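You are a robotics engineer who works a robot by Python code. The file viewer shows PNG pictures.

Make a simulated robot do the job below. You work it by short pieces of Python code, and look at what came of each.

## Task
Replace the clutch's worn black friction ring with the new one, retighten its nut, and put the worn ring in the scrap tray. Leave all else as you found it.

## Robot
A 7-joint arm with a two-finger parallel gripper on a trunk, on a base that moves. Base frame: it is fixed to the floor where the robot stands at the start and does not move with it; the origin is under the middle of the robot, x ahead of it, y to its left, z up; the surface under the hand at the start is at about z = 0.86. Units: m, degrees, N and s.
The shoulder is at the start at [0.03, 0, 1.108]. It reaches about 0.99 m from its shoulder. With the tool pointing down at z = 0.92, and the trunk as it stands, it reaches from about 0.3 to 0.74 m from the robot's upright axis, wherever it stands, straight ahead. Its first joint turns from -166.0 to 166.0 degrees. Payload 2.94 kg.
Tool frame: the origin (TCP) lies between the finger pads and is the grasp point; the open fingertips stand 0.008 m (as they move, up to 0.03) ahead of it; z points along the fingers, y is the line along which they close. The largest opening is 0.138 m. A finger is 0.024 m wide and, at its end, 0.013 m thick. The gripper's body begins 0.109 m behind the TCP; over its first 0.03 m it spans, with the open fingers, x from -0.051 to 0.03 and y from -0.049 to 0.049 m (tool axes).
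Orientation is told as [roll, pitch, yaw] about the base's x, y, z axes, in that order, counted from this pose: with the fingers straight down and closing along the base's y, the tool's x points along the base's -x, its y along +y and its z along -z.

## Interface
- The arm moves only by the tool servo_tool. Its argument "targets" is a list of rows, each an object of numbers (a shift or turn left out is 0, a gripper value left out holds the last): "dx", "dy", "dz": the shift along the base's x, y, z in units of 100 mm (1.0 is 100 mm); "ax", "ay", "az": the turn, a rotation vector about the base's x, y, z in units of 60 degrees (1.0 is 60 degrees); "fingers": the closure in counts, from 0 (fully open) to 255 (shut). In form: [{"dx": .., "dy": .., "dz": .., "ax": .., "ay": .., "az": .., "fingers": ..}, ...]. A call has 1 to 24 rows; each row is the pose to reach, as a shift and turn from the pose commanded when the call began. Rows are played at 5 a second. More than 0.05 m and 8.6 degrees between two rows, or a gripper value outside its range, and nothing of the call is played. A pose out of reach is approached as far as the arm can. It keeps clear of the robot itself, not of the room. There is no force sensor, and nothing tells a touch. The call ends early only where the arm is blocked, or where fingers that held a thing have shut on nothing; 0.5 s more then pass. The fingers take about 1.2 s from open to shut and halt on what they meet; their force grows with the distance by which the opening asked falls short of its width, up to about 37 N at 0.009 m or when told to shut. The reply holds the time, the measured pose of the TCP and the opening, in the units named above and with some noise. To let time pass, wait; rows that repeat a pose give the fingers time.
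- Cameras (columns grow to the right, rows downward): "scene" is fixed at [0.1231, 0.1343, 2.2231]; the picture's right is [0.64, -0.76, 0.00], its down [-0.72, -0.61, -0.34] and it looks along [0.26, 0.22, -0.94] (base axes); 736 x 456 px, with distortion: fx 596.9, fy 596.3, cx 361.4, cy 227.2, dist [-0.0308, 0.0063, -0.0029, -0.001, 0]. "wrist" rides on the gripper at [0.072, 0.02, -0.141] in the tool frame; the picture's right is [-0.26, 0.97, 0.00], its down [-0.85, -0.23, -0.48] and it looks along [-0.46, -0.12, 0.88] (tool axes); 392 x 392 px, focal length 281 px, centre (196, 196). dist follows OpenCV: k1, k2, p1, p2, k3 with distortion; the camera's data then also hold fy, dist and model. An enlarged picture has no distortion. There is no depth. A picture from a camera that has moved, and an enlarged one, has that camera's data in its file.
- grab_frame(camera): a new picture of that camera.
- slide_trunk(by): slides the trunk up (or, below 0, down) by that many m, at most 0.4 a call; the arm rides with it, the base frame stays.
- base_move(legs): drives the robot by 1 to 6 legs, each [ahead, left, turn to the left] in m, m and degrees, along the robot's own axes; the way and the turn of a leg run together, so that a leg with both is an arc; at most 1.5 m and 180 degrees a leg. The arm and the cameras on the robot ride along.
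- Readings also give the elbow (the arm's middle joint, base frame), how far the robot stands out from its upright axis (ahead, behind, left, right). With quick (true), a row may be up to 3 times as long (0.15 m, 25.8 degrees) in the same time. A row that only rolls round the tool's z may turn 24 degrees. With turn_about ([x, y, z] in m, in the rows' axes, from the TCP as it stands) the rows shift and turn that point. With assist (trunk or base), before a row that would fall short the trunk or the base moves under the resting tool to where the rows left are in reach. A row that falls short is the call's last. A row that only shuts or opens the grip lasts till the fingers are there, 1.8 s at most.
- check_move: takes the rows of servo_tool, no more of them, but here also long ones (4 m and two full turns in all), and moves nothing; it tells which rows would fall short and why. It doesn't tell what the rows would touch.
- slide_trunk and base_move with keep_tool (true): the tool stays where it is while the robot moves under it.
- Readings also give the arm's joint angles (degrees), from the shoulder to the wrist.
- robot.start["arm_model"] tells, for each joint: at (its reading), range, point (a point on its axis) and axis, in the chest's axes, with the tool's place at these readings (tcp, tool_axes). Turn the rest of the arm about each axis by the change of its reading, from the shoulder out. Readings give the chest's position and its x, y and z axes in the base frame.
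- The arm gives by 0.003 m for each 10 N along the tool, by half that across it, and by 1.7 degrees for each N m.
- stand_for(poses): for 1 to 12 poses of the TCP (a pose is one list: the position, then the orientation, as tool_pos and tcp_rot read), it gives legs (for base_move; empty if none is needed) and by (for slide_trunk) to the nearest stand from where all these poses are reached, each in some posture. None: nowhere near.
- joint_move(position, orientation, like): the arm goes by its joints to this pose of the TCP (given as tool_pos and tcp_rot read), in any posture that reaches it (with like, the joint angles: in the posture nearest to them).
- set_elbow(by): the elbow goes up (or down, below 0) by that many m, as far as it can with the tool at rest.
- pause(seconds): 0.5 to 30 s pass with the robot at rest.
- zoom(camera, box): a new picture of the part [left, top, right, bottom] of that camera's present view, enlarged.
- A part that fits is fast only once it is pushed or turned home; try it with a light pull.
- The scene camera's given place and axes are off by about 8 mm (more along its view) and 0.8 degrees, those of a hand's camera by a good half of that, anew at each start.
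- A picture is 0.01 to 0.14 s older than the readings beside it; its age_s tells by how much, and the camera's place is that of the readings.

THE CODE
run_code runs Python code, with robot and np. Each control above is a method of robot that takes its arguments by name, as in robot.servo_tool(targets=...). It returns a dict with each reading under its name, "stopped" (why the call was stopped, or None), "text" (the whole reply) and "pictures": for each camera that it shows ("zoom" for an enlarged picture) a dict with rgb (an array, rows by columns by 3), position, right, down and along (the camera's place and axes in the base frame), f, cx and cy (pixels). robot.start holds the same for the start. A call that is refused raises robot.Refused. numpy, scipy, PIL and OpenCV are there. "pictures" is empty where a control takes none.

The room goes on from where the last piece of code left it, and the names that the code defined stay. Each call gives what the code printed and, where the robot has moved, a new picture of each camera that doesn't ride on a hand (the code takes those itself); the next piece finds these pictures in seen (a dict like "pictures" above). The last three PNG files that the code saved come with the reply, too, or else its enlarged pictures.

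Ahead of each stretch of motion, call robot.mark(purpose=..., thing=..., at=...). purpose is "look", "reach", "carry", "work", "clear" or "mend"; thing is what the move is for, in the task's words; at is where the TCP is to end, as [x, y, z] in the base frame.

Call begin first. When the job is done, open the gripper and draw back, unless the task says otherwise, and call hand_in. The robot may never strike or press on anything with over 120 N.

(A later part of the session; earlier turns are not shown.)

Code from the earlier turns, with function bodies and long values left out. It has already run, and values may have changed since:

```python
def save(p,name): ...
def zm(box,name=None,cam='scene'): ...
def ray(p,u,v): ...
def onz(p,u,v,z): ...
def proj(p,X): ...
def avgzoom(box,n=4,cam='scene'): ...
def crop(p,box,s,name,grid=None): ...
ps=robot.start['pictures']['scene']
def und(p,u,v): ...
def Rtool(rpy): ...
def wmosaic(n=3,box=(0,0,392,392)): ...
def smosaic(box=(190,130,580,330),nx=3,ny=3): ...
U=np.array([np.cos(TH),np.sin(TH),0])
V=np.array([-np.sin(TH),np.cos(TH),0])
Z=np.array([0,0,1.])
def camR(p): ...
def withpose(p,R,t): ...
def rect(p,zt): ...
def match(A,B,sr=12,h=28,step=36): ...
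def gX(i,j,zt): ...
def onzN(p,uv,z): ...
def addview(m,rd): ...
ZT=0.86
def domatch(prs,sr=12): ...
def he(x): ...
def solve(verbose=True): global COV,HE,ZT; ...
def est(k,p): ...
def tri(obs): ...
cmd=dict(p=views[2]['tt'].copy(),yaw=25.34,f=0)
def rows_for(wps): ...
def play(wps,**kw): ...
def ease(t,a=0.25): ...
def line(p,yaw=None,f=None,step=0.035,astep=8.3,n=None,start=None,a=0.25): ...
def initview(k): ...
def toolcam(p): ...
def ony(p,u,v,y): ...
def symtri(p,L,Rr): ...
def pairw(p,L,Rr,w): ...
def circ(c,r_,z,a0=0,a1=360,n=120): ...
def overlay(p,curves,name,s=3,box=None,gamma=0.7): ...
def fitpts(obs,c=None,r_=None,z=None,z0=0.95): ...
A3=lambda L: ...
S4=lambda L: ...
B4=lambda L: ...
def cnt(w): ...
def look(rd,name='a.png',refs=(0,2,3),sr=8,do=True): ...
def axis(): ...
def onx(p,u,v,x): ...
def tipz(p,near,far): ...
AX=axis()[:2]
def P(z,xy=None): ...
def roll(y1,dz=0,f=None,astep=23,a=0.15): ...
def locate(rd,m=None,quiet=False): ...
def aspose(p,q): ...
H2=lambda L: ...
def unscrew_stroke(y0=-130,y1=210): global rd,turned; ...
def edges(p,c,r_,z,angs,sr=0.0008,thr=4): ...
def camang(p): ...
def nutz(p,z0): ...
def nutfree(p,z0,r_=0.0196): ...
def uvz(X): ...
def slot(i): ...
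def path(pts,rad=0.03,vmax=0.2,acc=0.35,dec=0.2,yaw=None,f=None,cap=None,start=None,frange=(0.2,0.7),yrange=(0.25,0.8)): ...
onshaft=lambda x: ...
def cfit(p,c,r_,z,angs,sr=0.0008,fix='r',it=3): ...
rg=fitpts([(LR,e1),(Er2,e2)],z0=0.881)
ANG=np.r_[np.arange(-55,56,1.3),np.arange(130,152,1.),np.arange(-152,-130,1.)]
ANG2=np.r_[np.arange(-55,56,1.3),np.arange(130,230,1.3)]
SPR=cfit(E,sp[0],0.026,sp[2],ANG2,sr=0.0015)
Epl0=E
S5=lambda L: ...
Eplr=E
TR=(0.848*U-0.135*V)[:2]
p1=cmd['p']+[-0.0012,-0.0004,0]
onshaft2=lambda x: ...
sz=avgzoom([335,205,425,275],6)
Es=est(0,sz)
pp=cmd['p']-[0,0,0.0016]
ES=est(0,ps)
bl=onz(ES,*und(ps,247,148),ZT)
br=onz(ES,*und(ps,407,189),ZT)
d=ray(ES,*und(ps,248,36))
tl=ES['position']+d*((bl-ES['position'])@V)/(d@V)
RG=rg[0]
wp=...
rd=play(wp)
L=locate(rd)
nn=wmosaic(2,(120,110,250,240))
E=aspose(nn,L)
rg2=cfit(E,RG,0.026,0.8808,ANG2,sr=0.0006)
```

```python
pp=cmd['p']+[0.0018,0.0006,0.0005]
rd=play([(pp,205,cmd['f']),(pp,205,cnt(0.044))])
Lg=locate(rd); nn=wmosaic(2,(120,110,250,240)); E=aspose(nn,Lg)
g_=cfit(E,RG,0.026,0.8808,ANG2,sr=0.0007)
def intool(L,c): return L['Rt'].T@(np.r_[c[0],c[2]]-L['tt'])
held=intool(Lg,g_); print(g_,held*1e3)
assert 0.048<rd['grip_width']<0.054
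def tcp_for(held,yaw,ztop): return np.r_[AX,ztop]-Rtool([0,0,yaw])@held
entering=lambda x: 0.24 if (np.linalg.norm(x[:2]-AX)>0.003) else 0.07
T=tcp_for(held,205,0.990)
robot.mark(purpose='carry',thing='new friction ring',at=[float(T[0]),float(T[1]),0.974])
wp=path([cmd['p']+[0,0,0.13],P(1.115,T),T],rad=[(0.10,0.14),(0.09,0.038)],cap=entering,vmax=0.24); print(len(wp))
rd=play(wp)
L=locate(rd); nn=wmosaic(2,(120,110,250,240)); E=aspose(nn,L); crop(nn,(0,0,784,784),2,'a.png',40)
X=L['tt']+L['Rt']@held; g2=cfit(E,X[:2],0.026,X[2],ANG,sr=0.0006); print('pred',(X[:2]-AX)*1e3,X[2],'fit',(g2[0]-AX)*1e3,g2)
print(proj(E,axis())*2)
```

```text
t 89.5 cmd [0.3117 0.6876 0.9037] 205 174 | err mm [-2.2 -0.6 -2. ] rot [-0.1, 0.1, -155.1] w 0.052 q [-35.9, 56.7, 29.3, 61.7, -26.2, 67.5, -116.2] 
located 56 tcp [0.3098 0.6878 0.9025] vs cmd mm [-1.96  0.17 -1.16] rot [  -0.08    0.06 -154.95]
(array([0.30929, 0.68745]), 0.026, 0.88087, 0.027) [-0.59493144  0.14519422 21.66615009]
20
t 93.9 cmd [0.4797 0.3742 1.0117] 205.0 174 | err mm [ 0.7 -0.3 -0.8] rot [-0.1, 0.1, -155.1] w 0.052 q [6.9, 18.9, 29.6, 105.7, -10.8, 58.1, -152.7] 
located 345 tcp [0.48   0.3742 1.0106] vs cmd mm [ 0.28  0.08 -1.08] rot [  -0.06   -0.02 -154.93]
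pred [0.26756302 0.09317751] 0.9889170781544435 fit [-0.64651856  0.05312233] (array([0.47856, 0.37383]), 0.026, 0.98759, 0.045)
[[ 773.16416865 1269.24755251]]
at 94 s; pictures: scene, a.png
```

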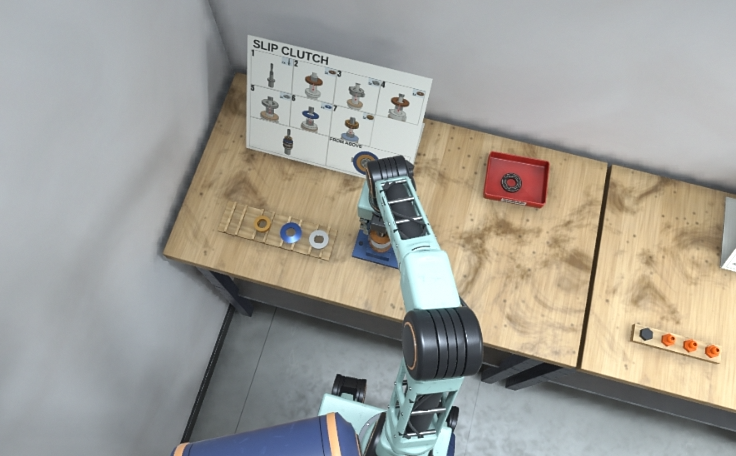

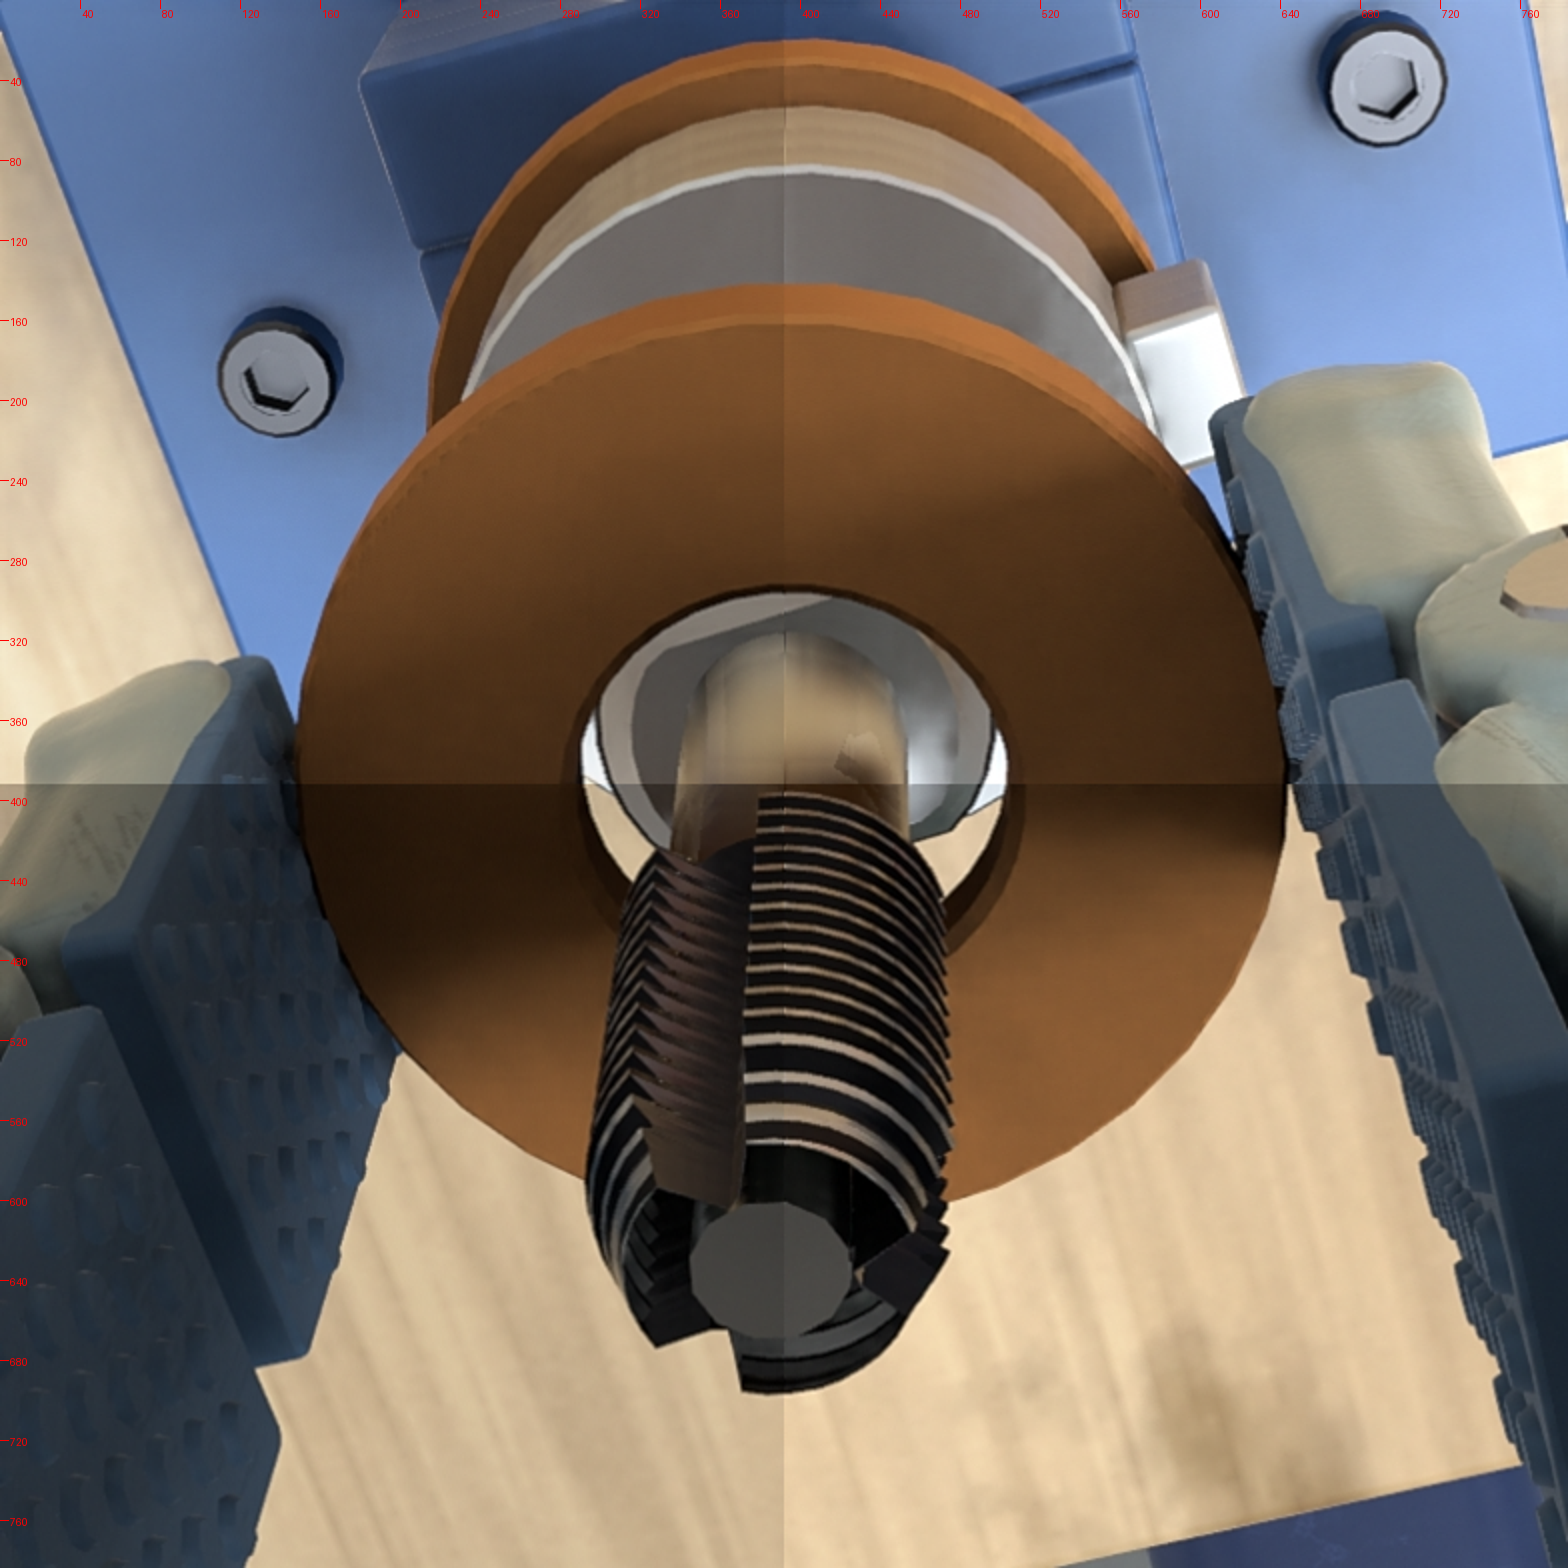

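```python
wp=path([np.r_[cmd['p'][:2]-[0.0001,0],0.9733]],vmax=0.035,acc=0.08,dec=0.1); print(len(wp))
rd=play(wp); print(rd['chest axes'][2])
L=locate(rd); nn=wmosaic(2,(120,110,250,240)); E=aspose(nn,L); save(nn,'a.png')
X=L['tt']+L['Rt']@held; print('pred',(X[:2]-AX)*1e3,X[2])
```

```text
8
t 95.9 cmd [0.4796 0.3742 0.9733] 205.0 174 | err mm [-0.3 -1.3  0.4] rot [-0.1, 0.1, -155.1] w 0.052 q [5.9, 22.0, 28.7, 108.4, -13.0, 52.8, -150.7] 
[-0.0001, -0.0001, 1.0]
located 267 tcp [0.4794 0.3746 0.9732] vs cmd mm [-0.14  0.47 -0.09] rot [  -0.07    0.02 -154.94]
pred [-0.2451124   0.50166486] 0.9515482254174722
at 96 s; pictures: scene, a.png
```

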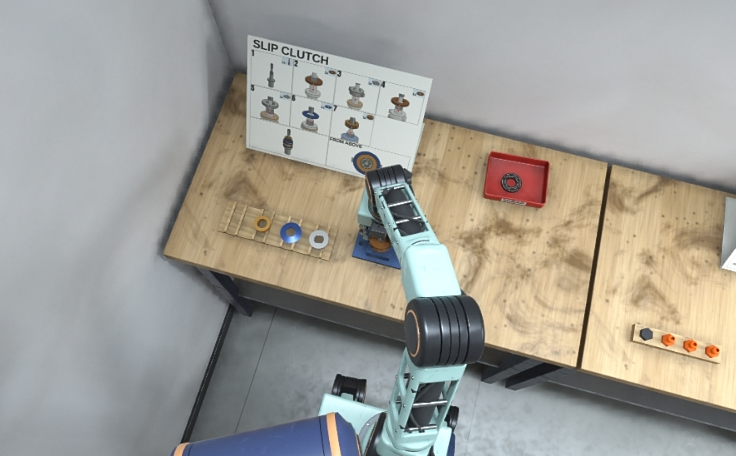

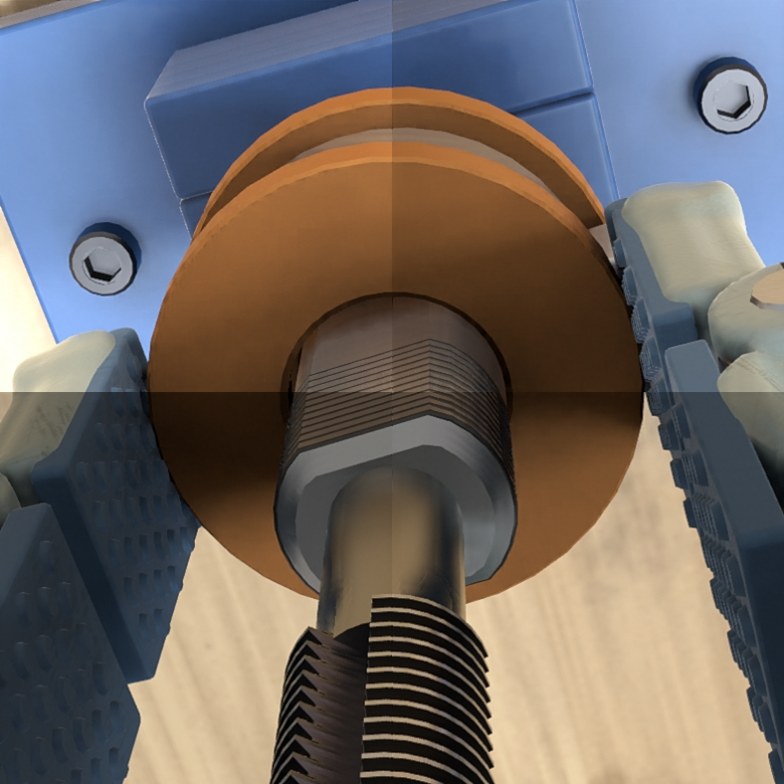

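```python
def fdir(p,a,b,z):
    d=onz(p,*a,z)-onz(p,*b,z); return round((np.degrees(np.arctan2(d[1],d[0]))-90)%180,2)
print('shaft',fdir(E,(301,453),(429,416),0.977),fdir(Es,(270+325/4,100+431/4),(270+470/4,100+461/4),0.977),fdir(Epl0,(300,406),(422.5,370.5),0.977))
print('plate',fdir(Eplr,(300,338),(414,290),0.881),fdir(Eplr,(383,461),(485,421),0.875))
robot.mark(purpose='clear',thing='new friction ring',at=[float(AX[0]),float(AX[1]),0.974])
rd=play([(cmd['p']+[0,0,0.0005],205,cnt(0.062))])
L=locate(rd); nn=wmosaic(2,(120,110,250,240)); E=aspose(nn,L)
print('ring',cfit(E,AX,0.026,0.951,np.r_[np.arange(55,70,1.),np.arange(-70,-55,1.),np.arange(95,155,1.),np.arange(-155,-110,1.)]))
robot.mark(purpose='reach',thing='pressure plate',at=[0.3993,0.4967,0.905])
wp=path([cmd['p']+[0,0,0.135],[0.3995,0.4966,1.07],[0.3995,0.4966,0.9061]],rad=[(0.035,0.05),(0.07,0.10)],vmax=0.22,f=cnt(0.055),frange=(0.35,0.75)); print(len(wp))
rd=play(wp)
L=locate(rd); nn=wmosaic(2,(120,110,250,240)); E=aspose(nn,L); save(nn,'a.png')
PL0=cfit(Eplr,[0.3993,0.4968],0.0235,0.8812,ANG2,sr=0.0005,fix='z'); PL1=cfit(E,PL0[0],PL0[1],0.8812,ANG2,sr=0.0005,fix='z'); print(PL0,PL1)
```

```text
shaft 27.66 28.38 27.51
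plate 34.14 33.58
t 96.5 cmd [0.4796 0.3742 0.9738] 205 141 | err mm [-0.3 -1.3 -0.2] rot [0.0, 0.1, -155.1] w 0.0615 q [5.9, 22.0, 28.7, 108.4, -13.1, 52.8, -150.7] 
located 254 tcp [0.4794 0.3746 0.9731] vs cmd mm [-0.17  0.49 -0.66] rot [  -0.03    0.02 -154.95]
ring (array([0.47929, 0.37423]), 0.026, 0.9514, 0.038)
14
t 99.6 cmd [0.3995 0.4966 0.9061] 205.0 154 | err mm [ 0.1 -1.8 -1.8] rot [0.1, -0.2, -155.1] w 0.0558 q [-12.2, 35.6, 29.6, 101.5, -22.3, 49.1, -127.5] 
located 149 tcp [0.3992 0.4961 0.9044] vs cmd mm [-0.32 -0.5  -1.72] rot [   0.15   -0.23 -155.04]
(array([0.39904, 0.49657]), 0.02353, 0.8812, 0.039) (array([0.39906, 0.49656]), 0.02353, 0.8812, 0.037)
at 100 s; pictures: scene, a.png
```

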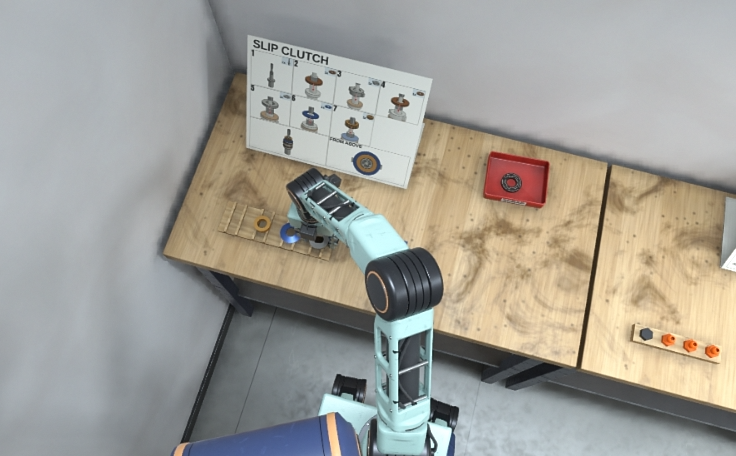

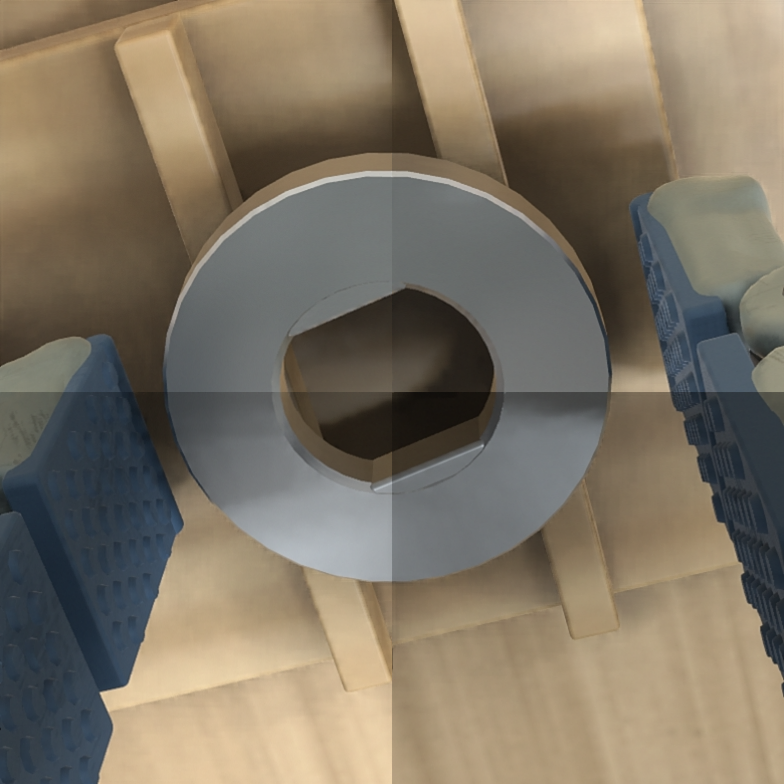

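```python
pp=cmd['p']+[-0.0001,0.0005,0.0007]
rd=play([(pp,205,cmd['f']),(pp,205,cnt(0.039))])
Lg=locate(rd); nn=wmosaic(2,(120,110,250,240)); E=aspose(nn,Lg); save(nn,'b.png'); Eg=E
g_=cfit(E,PL1[0],0.02353,0.8812,ANG2,sr=0.0005,fix='z'); held=intool(Lg,g_); print(g_,held*1e3)
assert 0.044<rd['grip_width']<0.0495
T=tcp_for(held,198.7,0.9905)
robot.mark(purpose='carry',thing='pressure plate',at=[float(T[0]),float(T[1]),0.982])
wp=path([cmd['p']+[0,0,0.16],P(1.117,T),T],rad=[(0.10,0.07),(0.06,0.038)],cap=entering,vmax=0.22,yaw=198.7,yrange=(0.15,0.65)); print(len(wp))
rd=play(wp)
L=locate(rd); nn=wmosaic(2,(120,110,250,240)); E=aspose(nn,L); crop(nn,(0,0,784,784),2,'a.png',40)
X=L['tt']+L['Rt']@held; g2=cfit(E,X[:2],0.02353,X[2],ANG,sr=0.0005,fix='z'); print('pred',(X[:2]-AX)*1e3,X[2],'fit',(g2[0]-AX)*1e3,g2)
```

```text
t 100.9 cmd [0.3994 0.4971 0.9068] 205 183 | err mm [-0.4 -0.6  0. ] rot [0.1, -0.2, -155.1] w 0.0462 q [-12.3, 35.6, 29.6, 101.2, -22.3, 49.3, -127.6] 
located 160 tcp [0.3994 0.4976 0.9059] vs cmd mm [ 0.03  0.48 -0.86] rot [   0.1    -0.21 -155.02]
(array([0.39871, 0.49704]), 0.02353, 0.8812, 0.041) [-0.78761789  0.14160032 24.74057884]
16
t 104.5 cmd [0.4799 0.3742 1.0152] 198.7 183 | err mm [-0.5 -0.7 -0.1] rot [0.1, 0.1, -161.3] w 0.0462 q [7.5, 18.7, 30.5, 105.6, -11.2, 58.6, -146.0] 
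located 372 tcp [0.4792 0.3743 1.0138] vs cmd mm [-0.72  0.09 -1.4 ] rot [   0.12    0.13 -161.15]
pred [-0.64485038  0.06029822] 0.9890951425164592 fit [-1.00651856  0.08312233] (array([0.4782 , 0.37386]), 0.02332, 0.9891, 0.035)
at 105 s; pictures: scene, b.png, a.png
```

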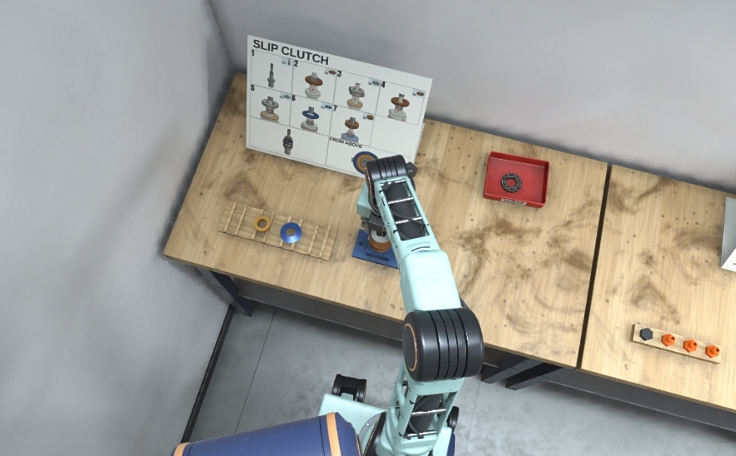

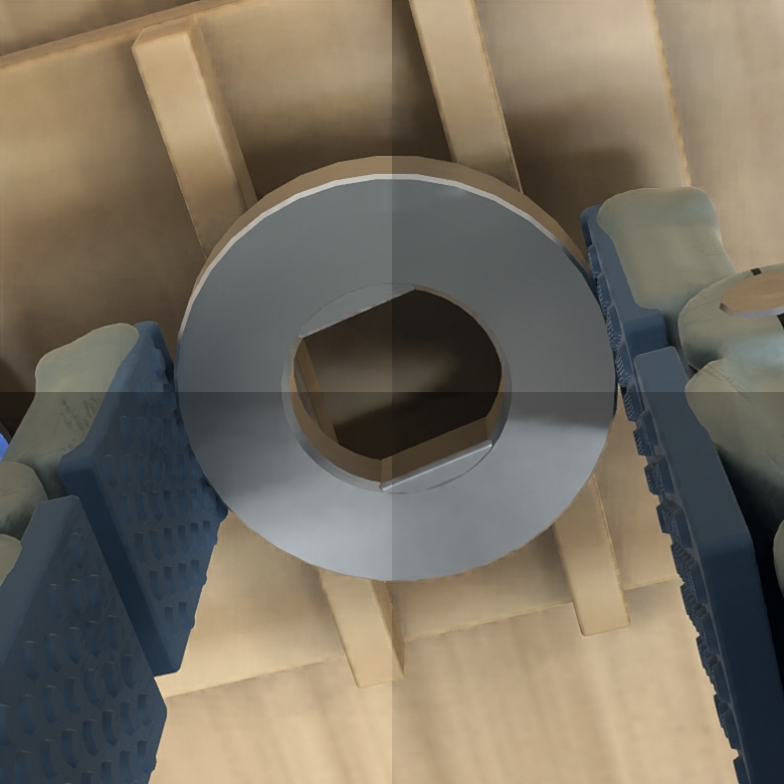

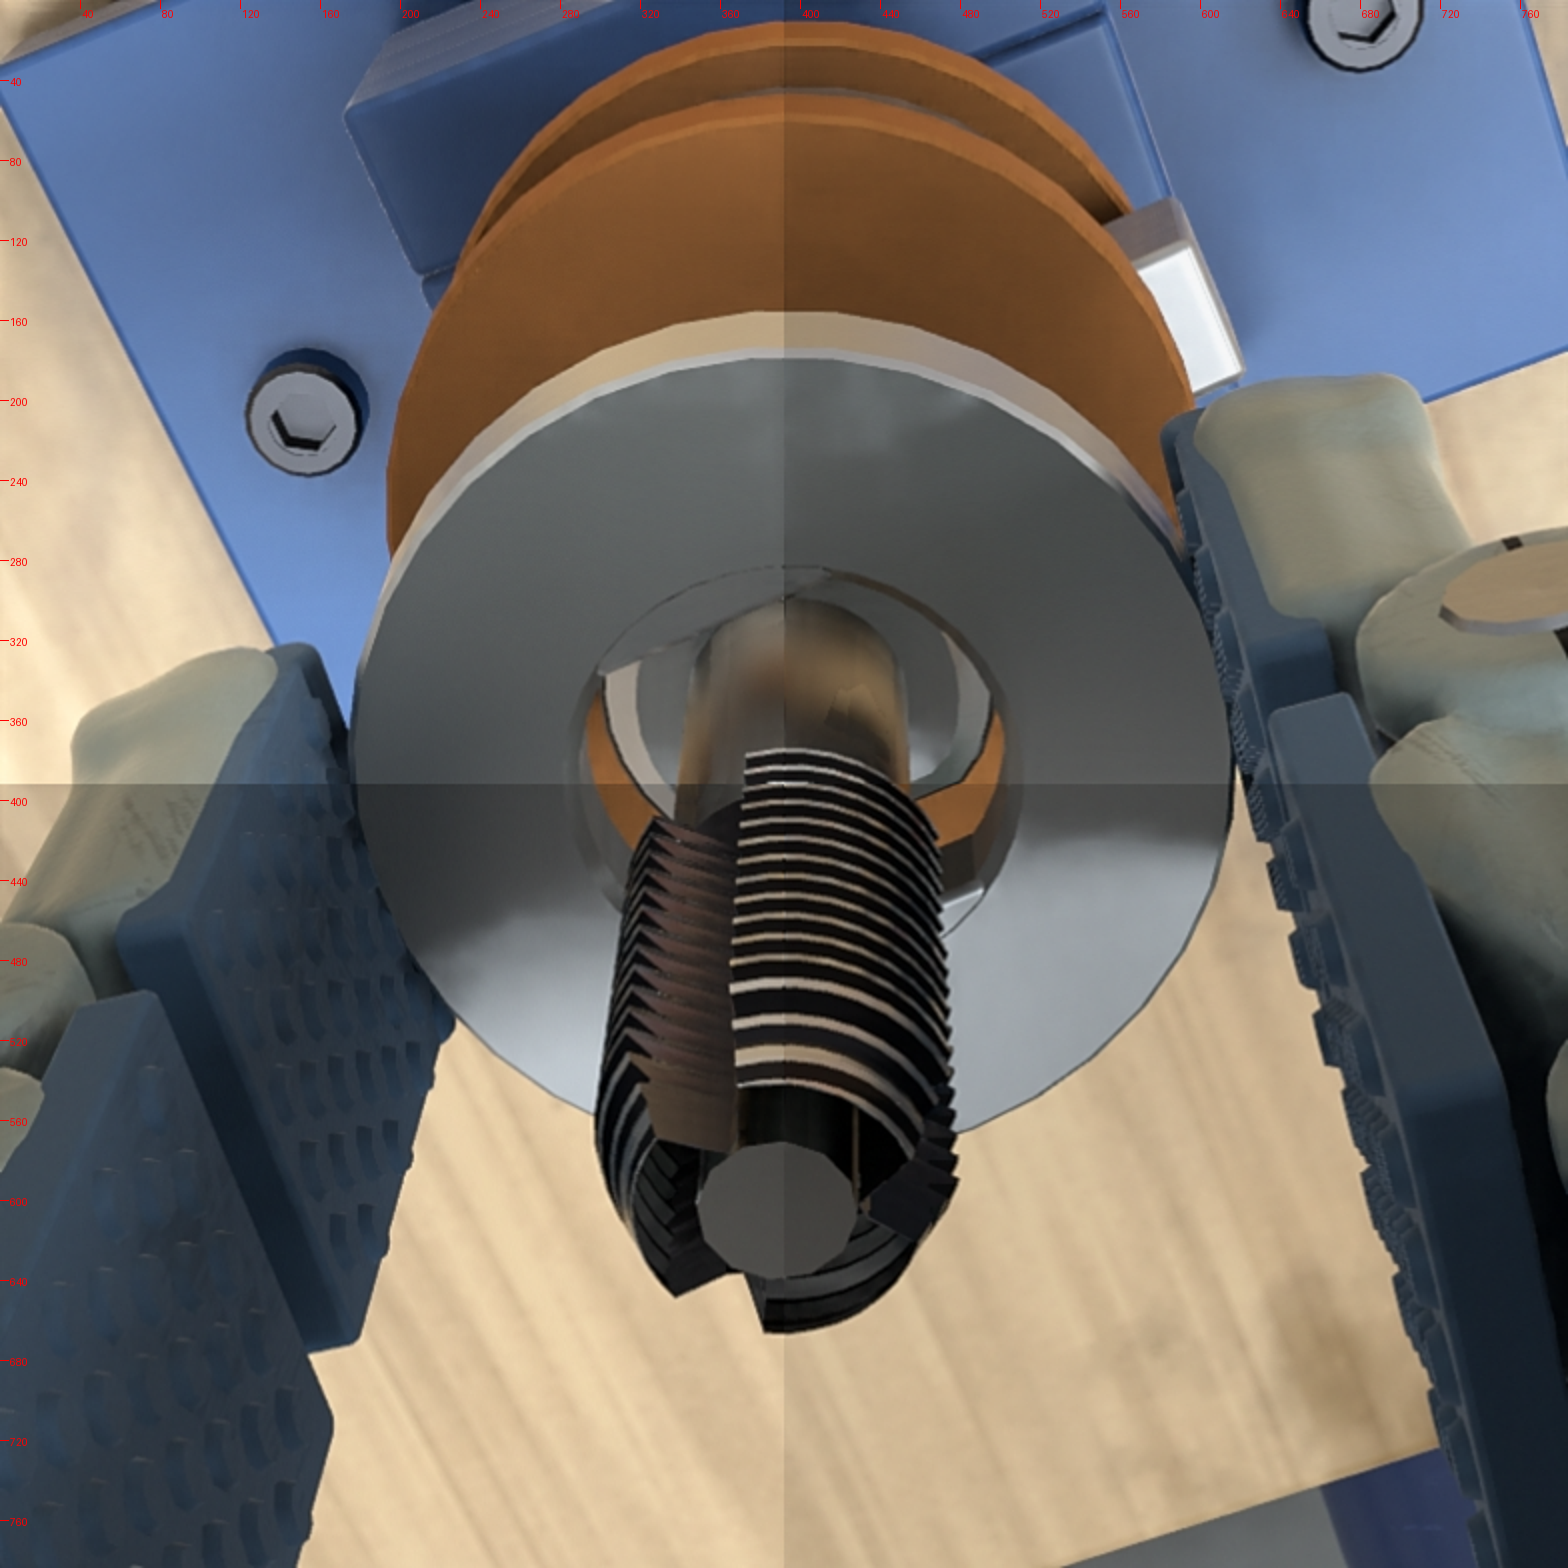

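```python
c_=cmd['p']+[0.0008,-0.0002,-0.002]
wp=path([c_,np.r_[c_[:2],0.9831]],rad=0.001,vmax=0.033,acc=0.05,dec=0.1); print(len(wp))
rd=play(wp); print(rd['chest axes'][2])
L=locate(rd); nn=wmosaic(2,(120,110,250,240)); E=aspose(nn,L); save(nn,'a.png')
X=L['tt']+L['Rt']@held; print('pred',(X[:2]-AX)*1e3,X[2])
```

```text
7
t 106.3 cmd [0.4807 0.374  0.9831] 198.7 183 | err mm [-1.2 -0.4  0.8] rot [0.2, 0.0, -161.3] w 0.0463 q [4.9, 21.1, 27.6, 107.6, -12.1, 54.2, -145.3] 
[-0.0003, -0.0003, 1.0]
located 292 tcp [0.4797 0.3747 0.983 ] vs cmd mm [-0.97  0.71 -0.14] rot [   0.16    0.03 -161.18]
pred [-0.13926547  0.45112342] 0.9582155052370659
at 106 s; pictures: scene, a.png
```

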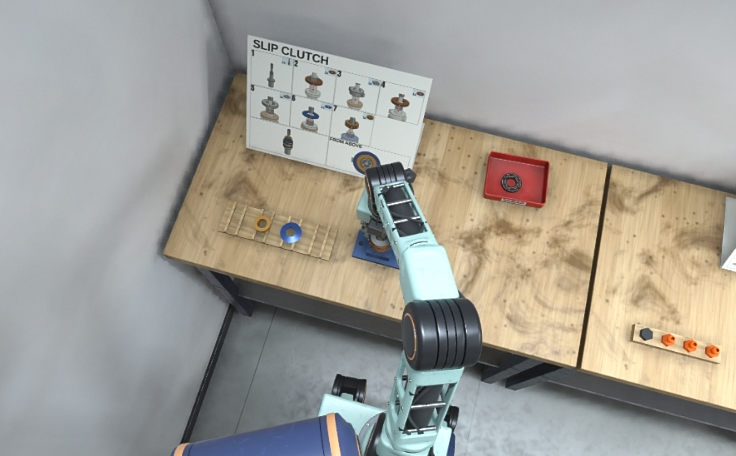

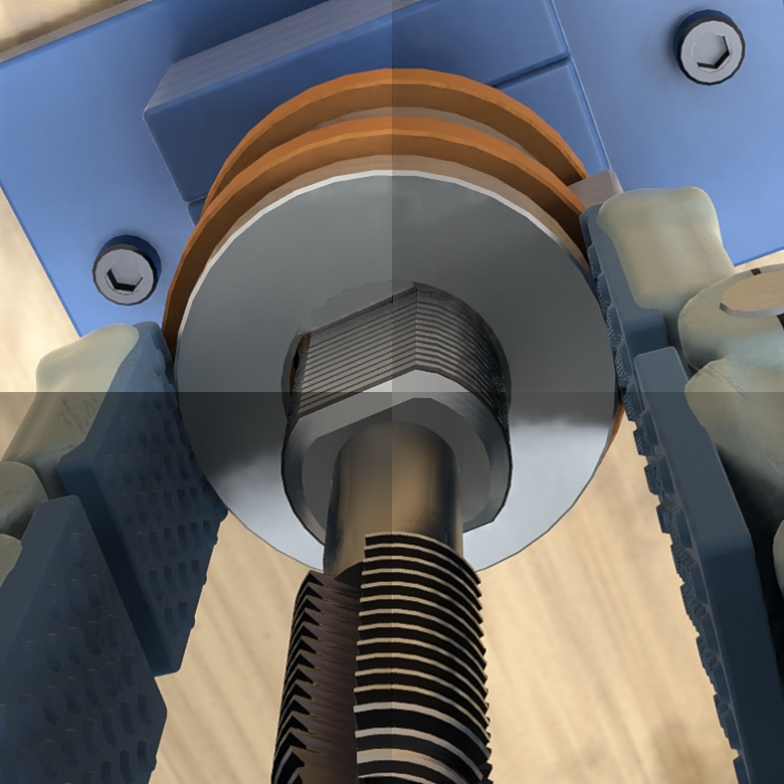

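```python
robot.mark(purpose='clear',thing='pressure plate',at=[float(AX[0]),float(AX[1]),0.984])
rd=play([(cmd['p']+[0,0,0.0012],198.7,cnt(0.061))])
robot.mark(purpose='reach',thing='blue spring',at=[0.3692,0.5596,0.901])
G=SPR[0]+[0.0007,0.0003]
wp=path([cmd['p']+[0,0,0.125],P(1.04,G),P(0.9021,G)],rad=[(0.035,0.06),(0.10,0.09)],vmax=0.22,yaw=205); print(len(wp))
rd=play(wp)
L=locate(rd); nn=wmosaic(2,(120,110,250,240)); E=aspose(nn,L); save(nn,'a.png')
SP1=cfit(E,SPR[0],0.026,SPR[2],ANG2,sr=0.0008); print(SP1,(L['tt'][:2]-SP1[0])*1e3)
sz=avgzoom([335,205,425,275],6); crop(sz,(270,100,480,330),4,'b.png',20)
```

```text
t 107.1 cmd [0.4807 0.374  0.9843] 198.7 142 | err mm [ 0.8 -0.4 -0.6] rot [0.2, 0.1, -161.3] w 0.0618 q [5.0, 21.0, 27.6, 107.6, -12.1, 54.2, -145.4] 
15
t 110.6 cmd [0.3699 0.5599 0.9021] 205.0 142 | err mm [-0.5 -0.4 -0.1] rot [0.2, 0.0, -154.9] w 0.0618 q [-20.4, 41.5, 29.5, 91.6, -24.1, 53.5, -121.4] 
located 94 tcp [0.3682 0.5601 0.902 ] vs cmd mm [-1.7   0.27 -0.1 ] rot [   0.17    0.01 -155.  ]
(array([0.36923, 0.55957]), 0.026, 0.87833, 0.05) [-1.00854847  0.56089156]
at 111 s; pictures: scene, a.png, b.png
```

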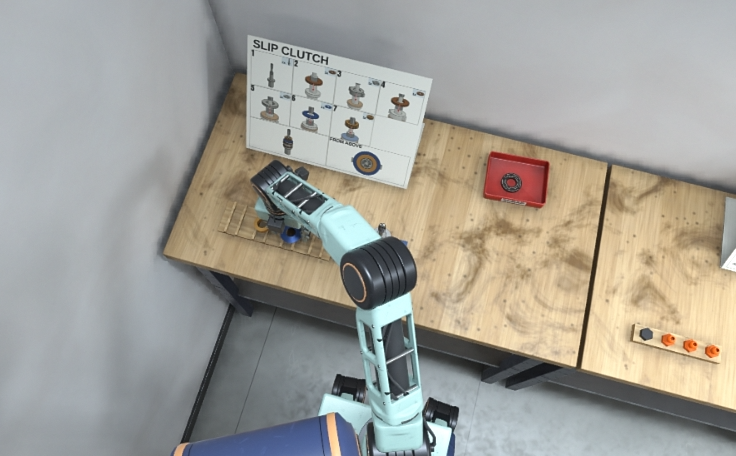

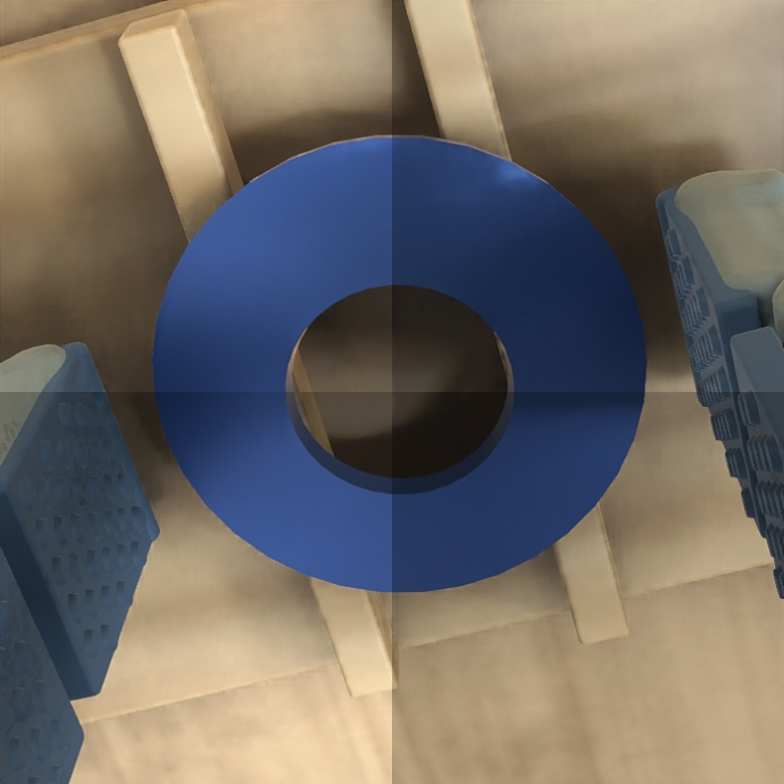

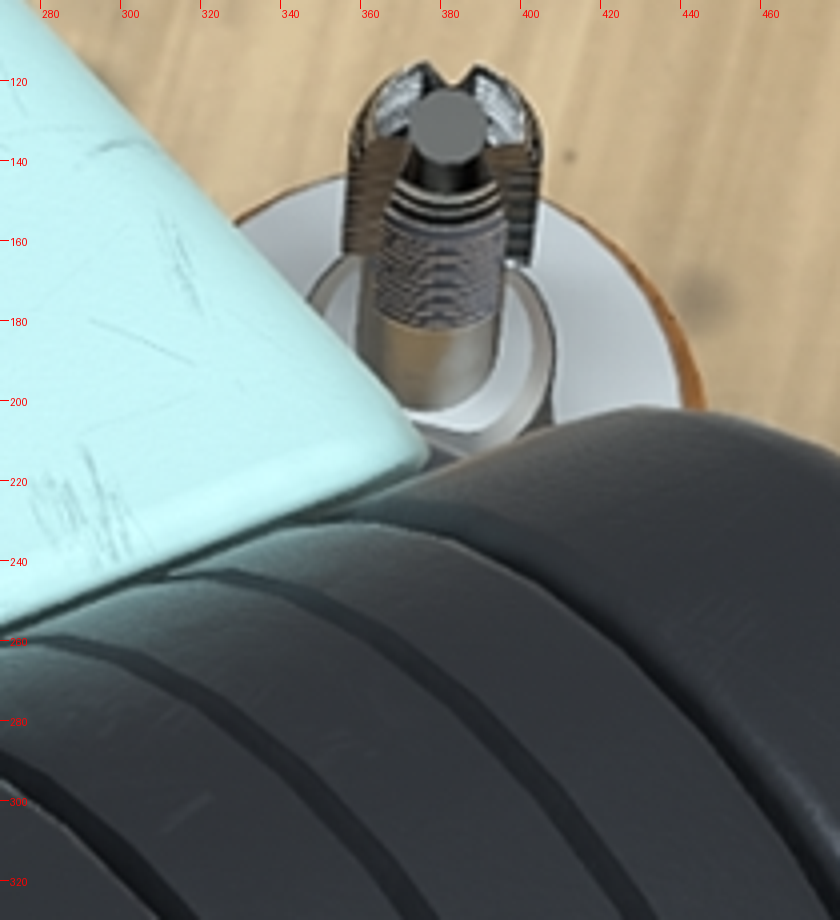

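```python
pp=cmd['p']+[0.0009,-0.0006,-0.0012]
rd=play([(pp,205,cmd['f']),(pp,205,cnt(0.044))])
Lg=locate(rd); nn=wmosaic(2,(120,110,250,240)); E=aspose(nn,Lg); save(nn,'b.png'); Eg=E
g_=cfit(E,SP1[0],0.026,SP1[2],ANG2,sr=0.0008); held=intool(Lg,g_); print(g_,held*1e3)
assert 0.048<rd['grip_width']<0.054
T=tcp_for(held,205,0.9865)+[0.0004,-0.0001,0]
robot.mark(purpose='carry',thing='blue spring',at=[float(T[0]),float(T[1]),0.983])
wp=path([cmd['p']+[0,0,0.15],P(1.115,T),T],rad=[(0.10,0.10),(0.07,0.038)],cap=entering,vmax=0.22); print(len(wp))
rd=play(wp)
L=locate(rd); nn=wmosaic(2,(120,110,250,240)); E=aspose(nn,L); save(nn,'a.png')
X=L['tt']+L['Rt']@held; g2=cfit(E,X[:2],0.026,X[2],ANG,sr=0.0005); print('pred',(X[:2]-AX)*1e3,X[2],'fit',(g2[0]-AX)*1e3,g2)
```

```text
t 111.9 cmd [0.3708 0.5593 0.9009] 205 174 | err mm [-0.8 -1.2  0. ] rot [0.1, 0.0, -154.9] w 0.052 q [-20.2, 41.5, 29.5, 91.8, -24.1, 53.2, -121.5] 
located 86 tcp [0.3693 0.5592 0.9006] vs cmd mm [-1.56 -0.11 -0.28] rot [   0.08    0.03 -155.02]
(array([0.36959, 0.55904]), 0.026, 0.87839, 0.048) [ 0.24226855  0.20860823 22.23449997]
18
t 116.0 cmd [0.4793 0.3738 1.0087] 205.0 174 | err mm [ 0.6 -0.6  0.2] rot [0.1, 0.0, -154.9] w 0.052 q [8.5, 19.4, 31.6, 106.0, -12.0, 57.9, -151.5] 
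located 347 tcp [0.4797 0.3737 1.0079] vs cmd mm [ 0.44 -0.05 -0.82] rot [   0.1     0.03 -155.03]
pred [ 0.8652729  -0.17893501] 0.9856798373051742 fit [ 0.65348144 -0.21687767] (array([0.47986, 0.37356]), 0.026, 0.98531, 0.036)
at 116 s; pictures: scene, b.png, a.png
```

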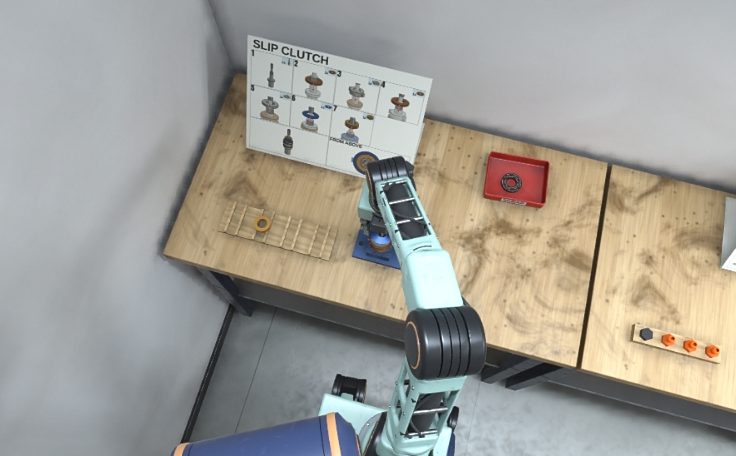

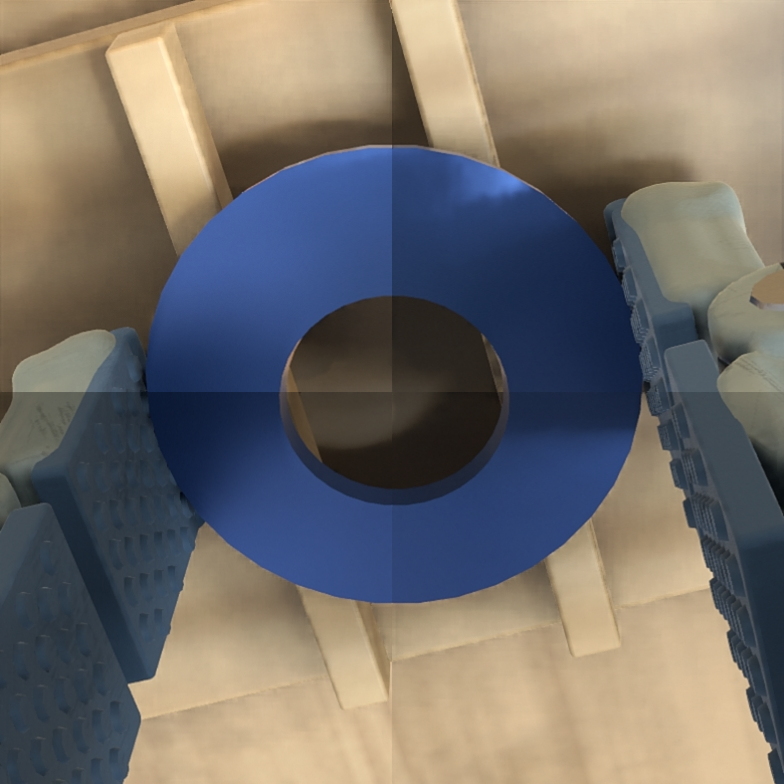

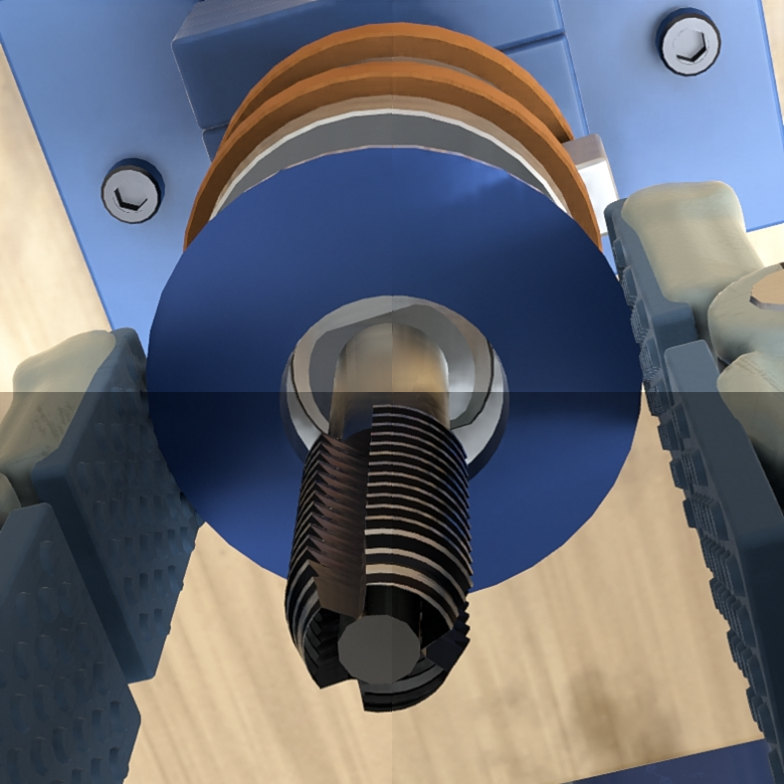

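```python
c_=cmd['p']+[-0.0005,0,-0.002]
wp=path([c_,np.r_[c_[:2],0.9838]],rad=0.001,vmax=0.033,acc=0.05,dec=0.1); print(len(wp))
rd=play(wp); print(rd['chest axes'][2])
L=locate(rd); nn=wmosaic(2,(120,110,250,240)); E=aspose(nn,L); save(nn,'a.png')
X=L['tt']+L['Rt']@held; print('pred',(X[:2]-AX)*1e3,X[2],cfit(E,X[:2],0.026,X[2],ANG,sr=0.0005))
```

```text
6
t 117.5 cmd [0.4788 0.3738 0.9838] 205.0 174 | err mm [-0.7 -0.3  0.2] rot [0.2, 0.0, -155.0] w 0.052 q [7.5, 21.4, 31.0, 107.8, -13.6, 54.4, -149.9] 
[0.0001, -0.0002, 1.0]
located 266 tcp [0.4786 0.3746 0.9832] vs cmd mm [-0.15  0.85 -0.56] rot [   0.2     0.02 -155.03]
pred [-0.21269889  0.68283118] 0.9610037210007996 (array([0.47907, 0.37443]), 0.026, 0.96105, 0.052)
at 117 s; pictures: scene, a.png
```

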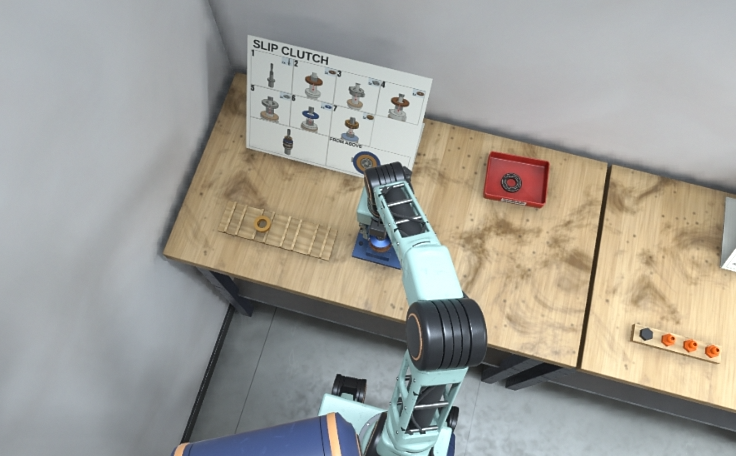

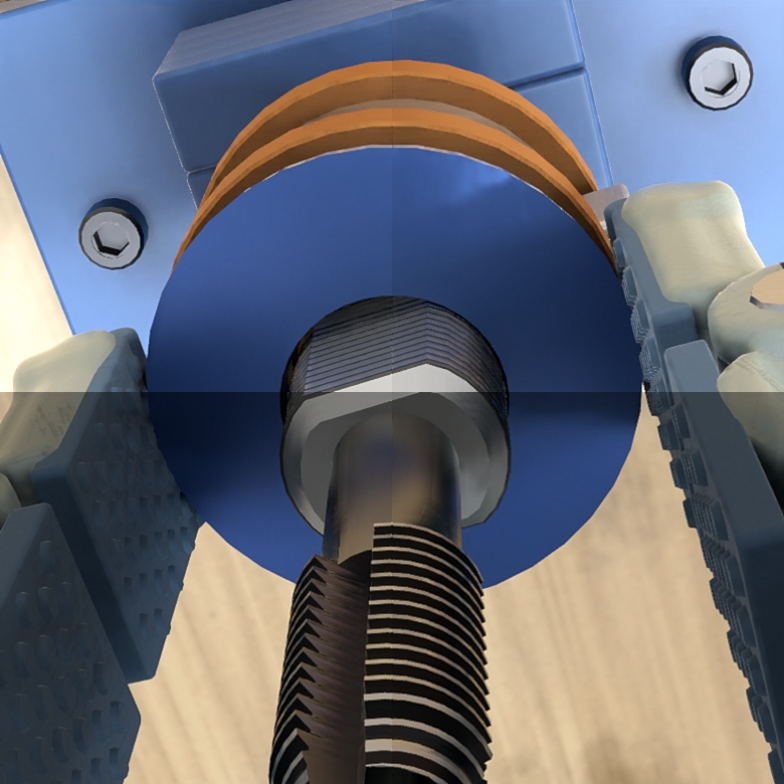

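```python
robot.mark(purpose='clear',thing='blue spring',at=[float(AX[0]),float(AX[1]),0.984])
rd=play([(cmd['p'],205,cnt(0.062))])
robot.mark(purpose='reach',thing='nut',at=[0.3397,0.6230,0.909])
G=np.array([0.3397,0.6230])+[0.0012,0.0]
wp=path([cmd['p']+[0,0,0.125],P(1.03,G),P(0.9096,G)],rad=[(0.035,0.07),(0.12,0.08)],vmax=0.23,f=cnt(0.052),frange=(0.3,0.7)); print(len(wp))
rd=play(wp)
L=locate(rd); nn=wmosaic(2,(120,110,250,240)); E=aspose(nn,L); save(nn,'a.png')
NA=np.r_[np.arange(-70,71,1.3),np.arange(122,235,1.)]
N1=cfit(E,np.array([0.3397,0.6230]),0.0196,0.8910,NA,sr=0.0008); print(N1,(L['tt'][:2]-N1[0])*1e3)
```

```text
t 118.0 cmd [0.4788 0.3738 0.9838] 205 141 | err mm [-0.9  0.   0.2] rot [0.2, 0.1, -154.9] w 0.0618 q [7.6, 21.4, 31.0, 107.8, -13.6, 54.4, -150.0] 
16
t 121.5 cmd [0.3409 0.623  0.9096] 205.0 159 | err mm [-1.3 -0.9 -0.5] rot [0.1, 0.1, -155.0] w 0.0522 q [-27.7, 47.6, 29.6, 78.6, -25.0, 60.3, -117.8] 
located 122 tcp [0.3401 0.6226 0.9089] vs cmd mm [-0.8  -0.44 -0.67] rot [   0.16    0.08 -155.07]
(array([0.33924, 0.62351]), 0.0196, 0.89066, 0.019) [ 0.86154194 -0.94755138]
at 122 s; pictures: scene, a.png
```

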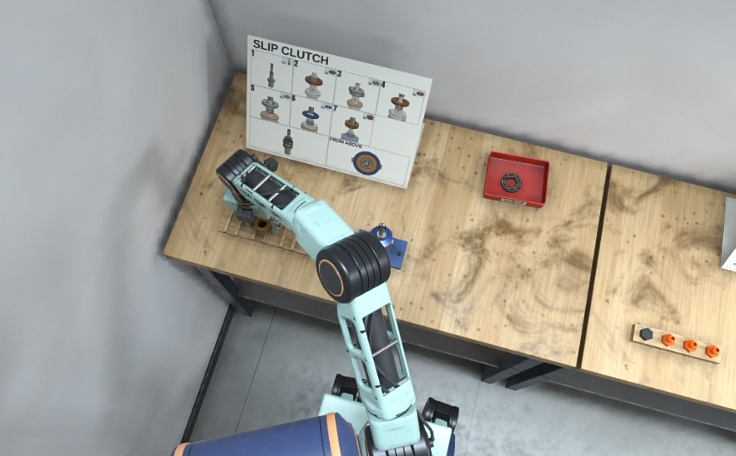

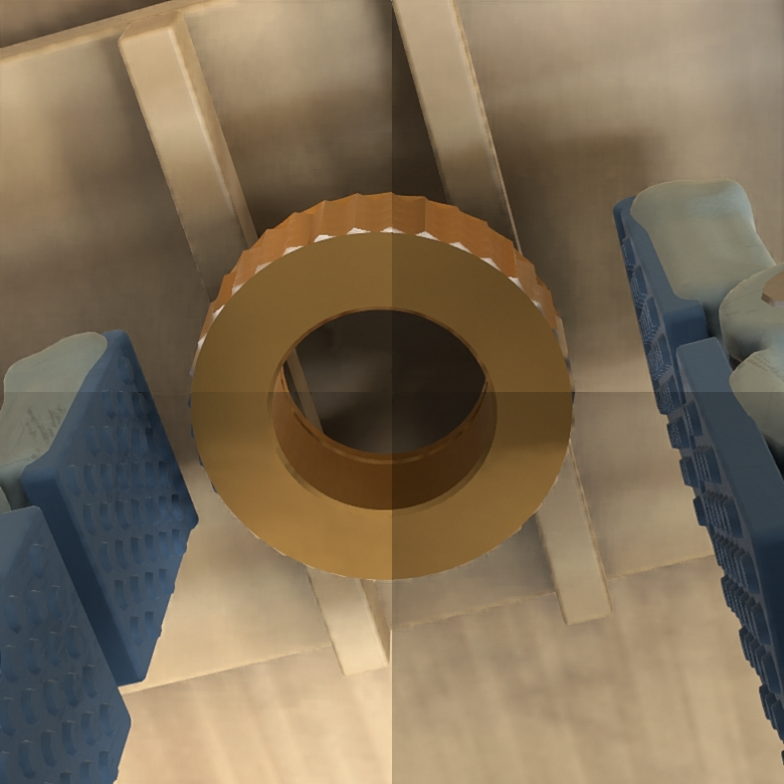

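```python
pp=cmd['p']+[-0.0008,0.0009,0.0002]
rd=play([(pp,205,cmd['f']),(pp,205,255)])
Lg=locate(rd); nn=wmosaic(2,(120,110,250,240)); E=aspose(nn,Lg); save(nn,'b.png'); Eg=E
g_=cfit(E,N1[0],0.0196,N1[2],NA,sr=0.0008); held=intool(Lg,g_); print(g_,held*1e3)
assert 0.036<rd['grip_width']<0.042
T=tcp_for(held,210,0.9985)
robot.mark(purpose='carry',thing='nut',at=[float(T[0]),float(T[1]),1.003])
wp=path([cmd['p']+[0,0,0.14],P(1.12,T),T],rad=[(0.10,0.12),(0.08,0.038)],cap=entering,vmax=0.23,yaw=210,yrange=(0.2,0.7)); print(len(wp))
rd=play(wp)
L=locate(rd); nn=wmosaic(2,(120,110,250,240)); E=aspose(nn,L); save(nn,'a.png')
X=L['tt']+L['Rt']@held; print('pred',(X[:2]-AX)*1e3,X[2],nutfree(E,X[2]))
```

```text
t 122.8 cmd [0.3401 0.6239 0.9098] 205 255 | err mm [ 0.4  0.6 -0.7] rot [0.1, 0.1, -155.0] w 0.0393 q [-27.9, 47.7, 29.6, 78.4, -25.1, 60.4, -117.7] 
located 130 tcp [0.3394 0.624  0.9091] vs cmd mm [-0.75  0.05 -0.73] rot [   0.14    0.12 -155.1 ]
(array([0.33933, 0.62366]), 0.0196, 0.89067, 0.018) [-0.18237458  0.21166373 18.40209418]
19
t 126.9 cmd [0.4793 0.3741 1.0169] 210.0 255 | err mm [-0.7  0.1 -0.1] rot [0.3, 0.0, -150.2] w 0.0393 q [9.2, 18.9, 32.9, 105.3, -12.1, 59.2, -156.1] 
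located 409 tcp [0.4793 0.3754 1.0157] vs cmd mm [ 0.    1.36 -1.16] rot [   0.17    0.1  -150.19]
pred [0.05456377 1.32681651] 0.997341476014772 ((array([0.47943, 0.37507]), 0.0196, 0.99778, 0.035), array([0.22, 1.29]))
at 127 s; pictures: scene, b.png, a.png
```

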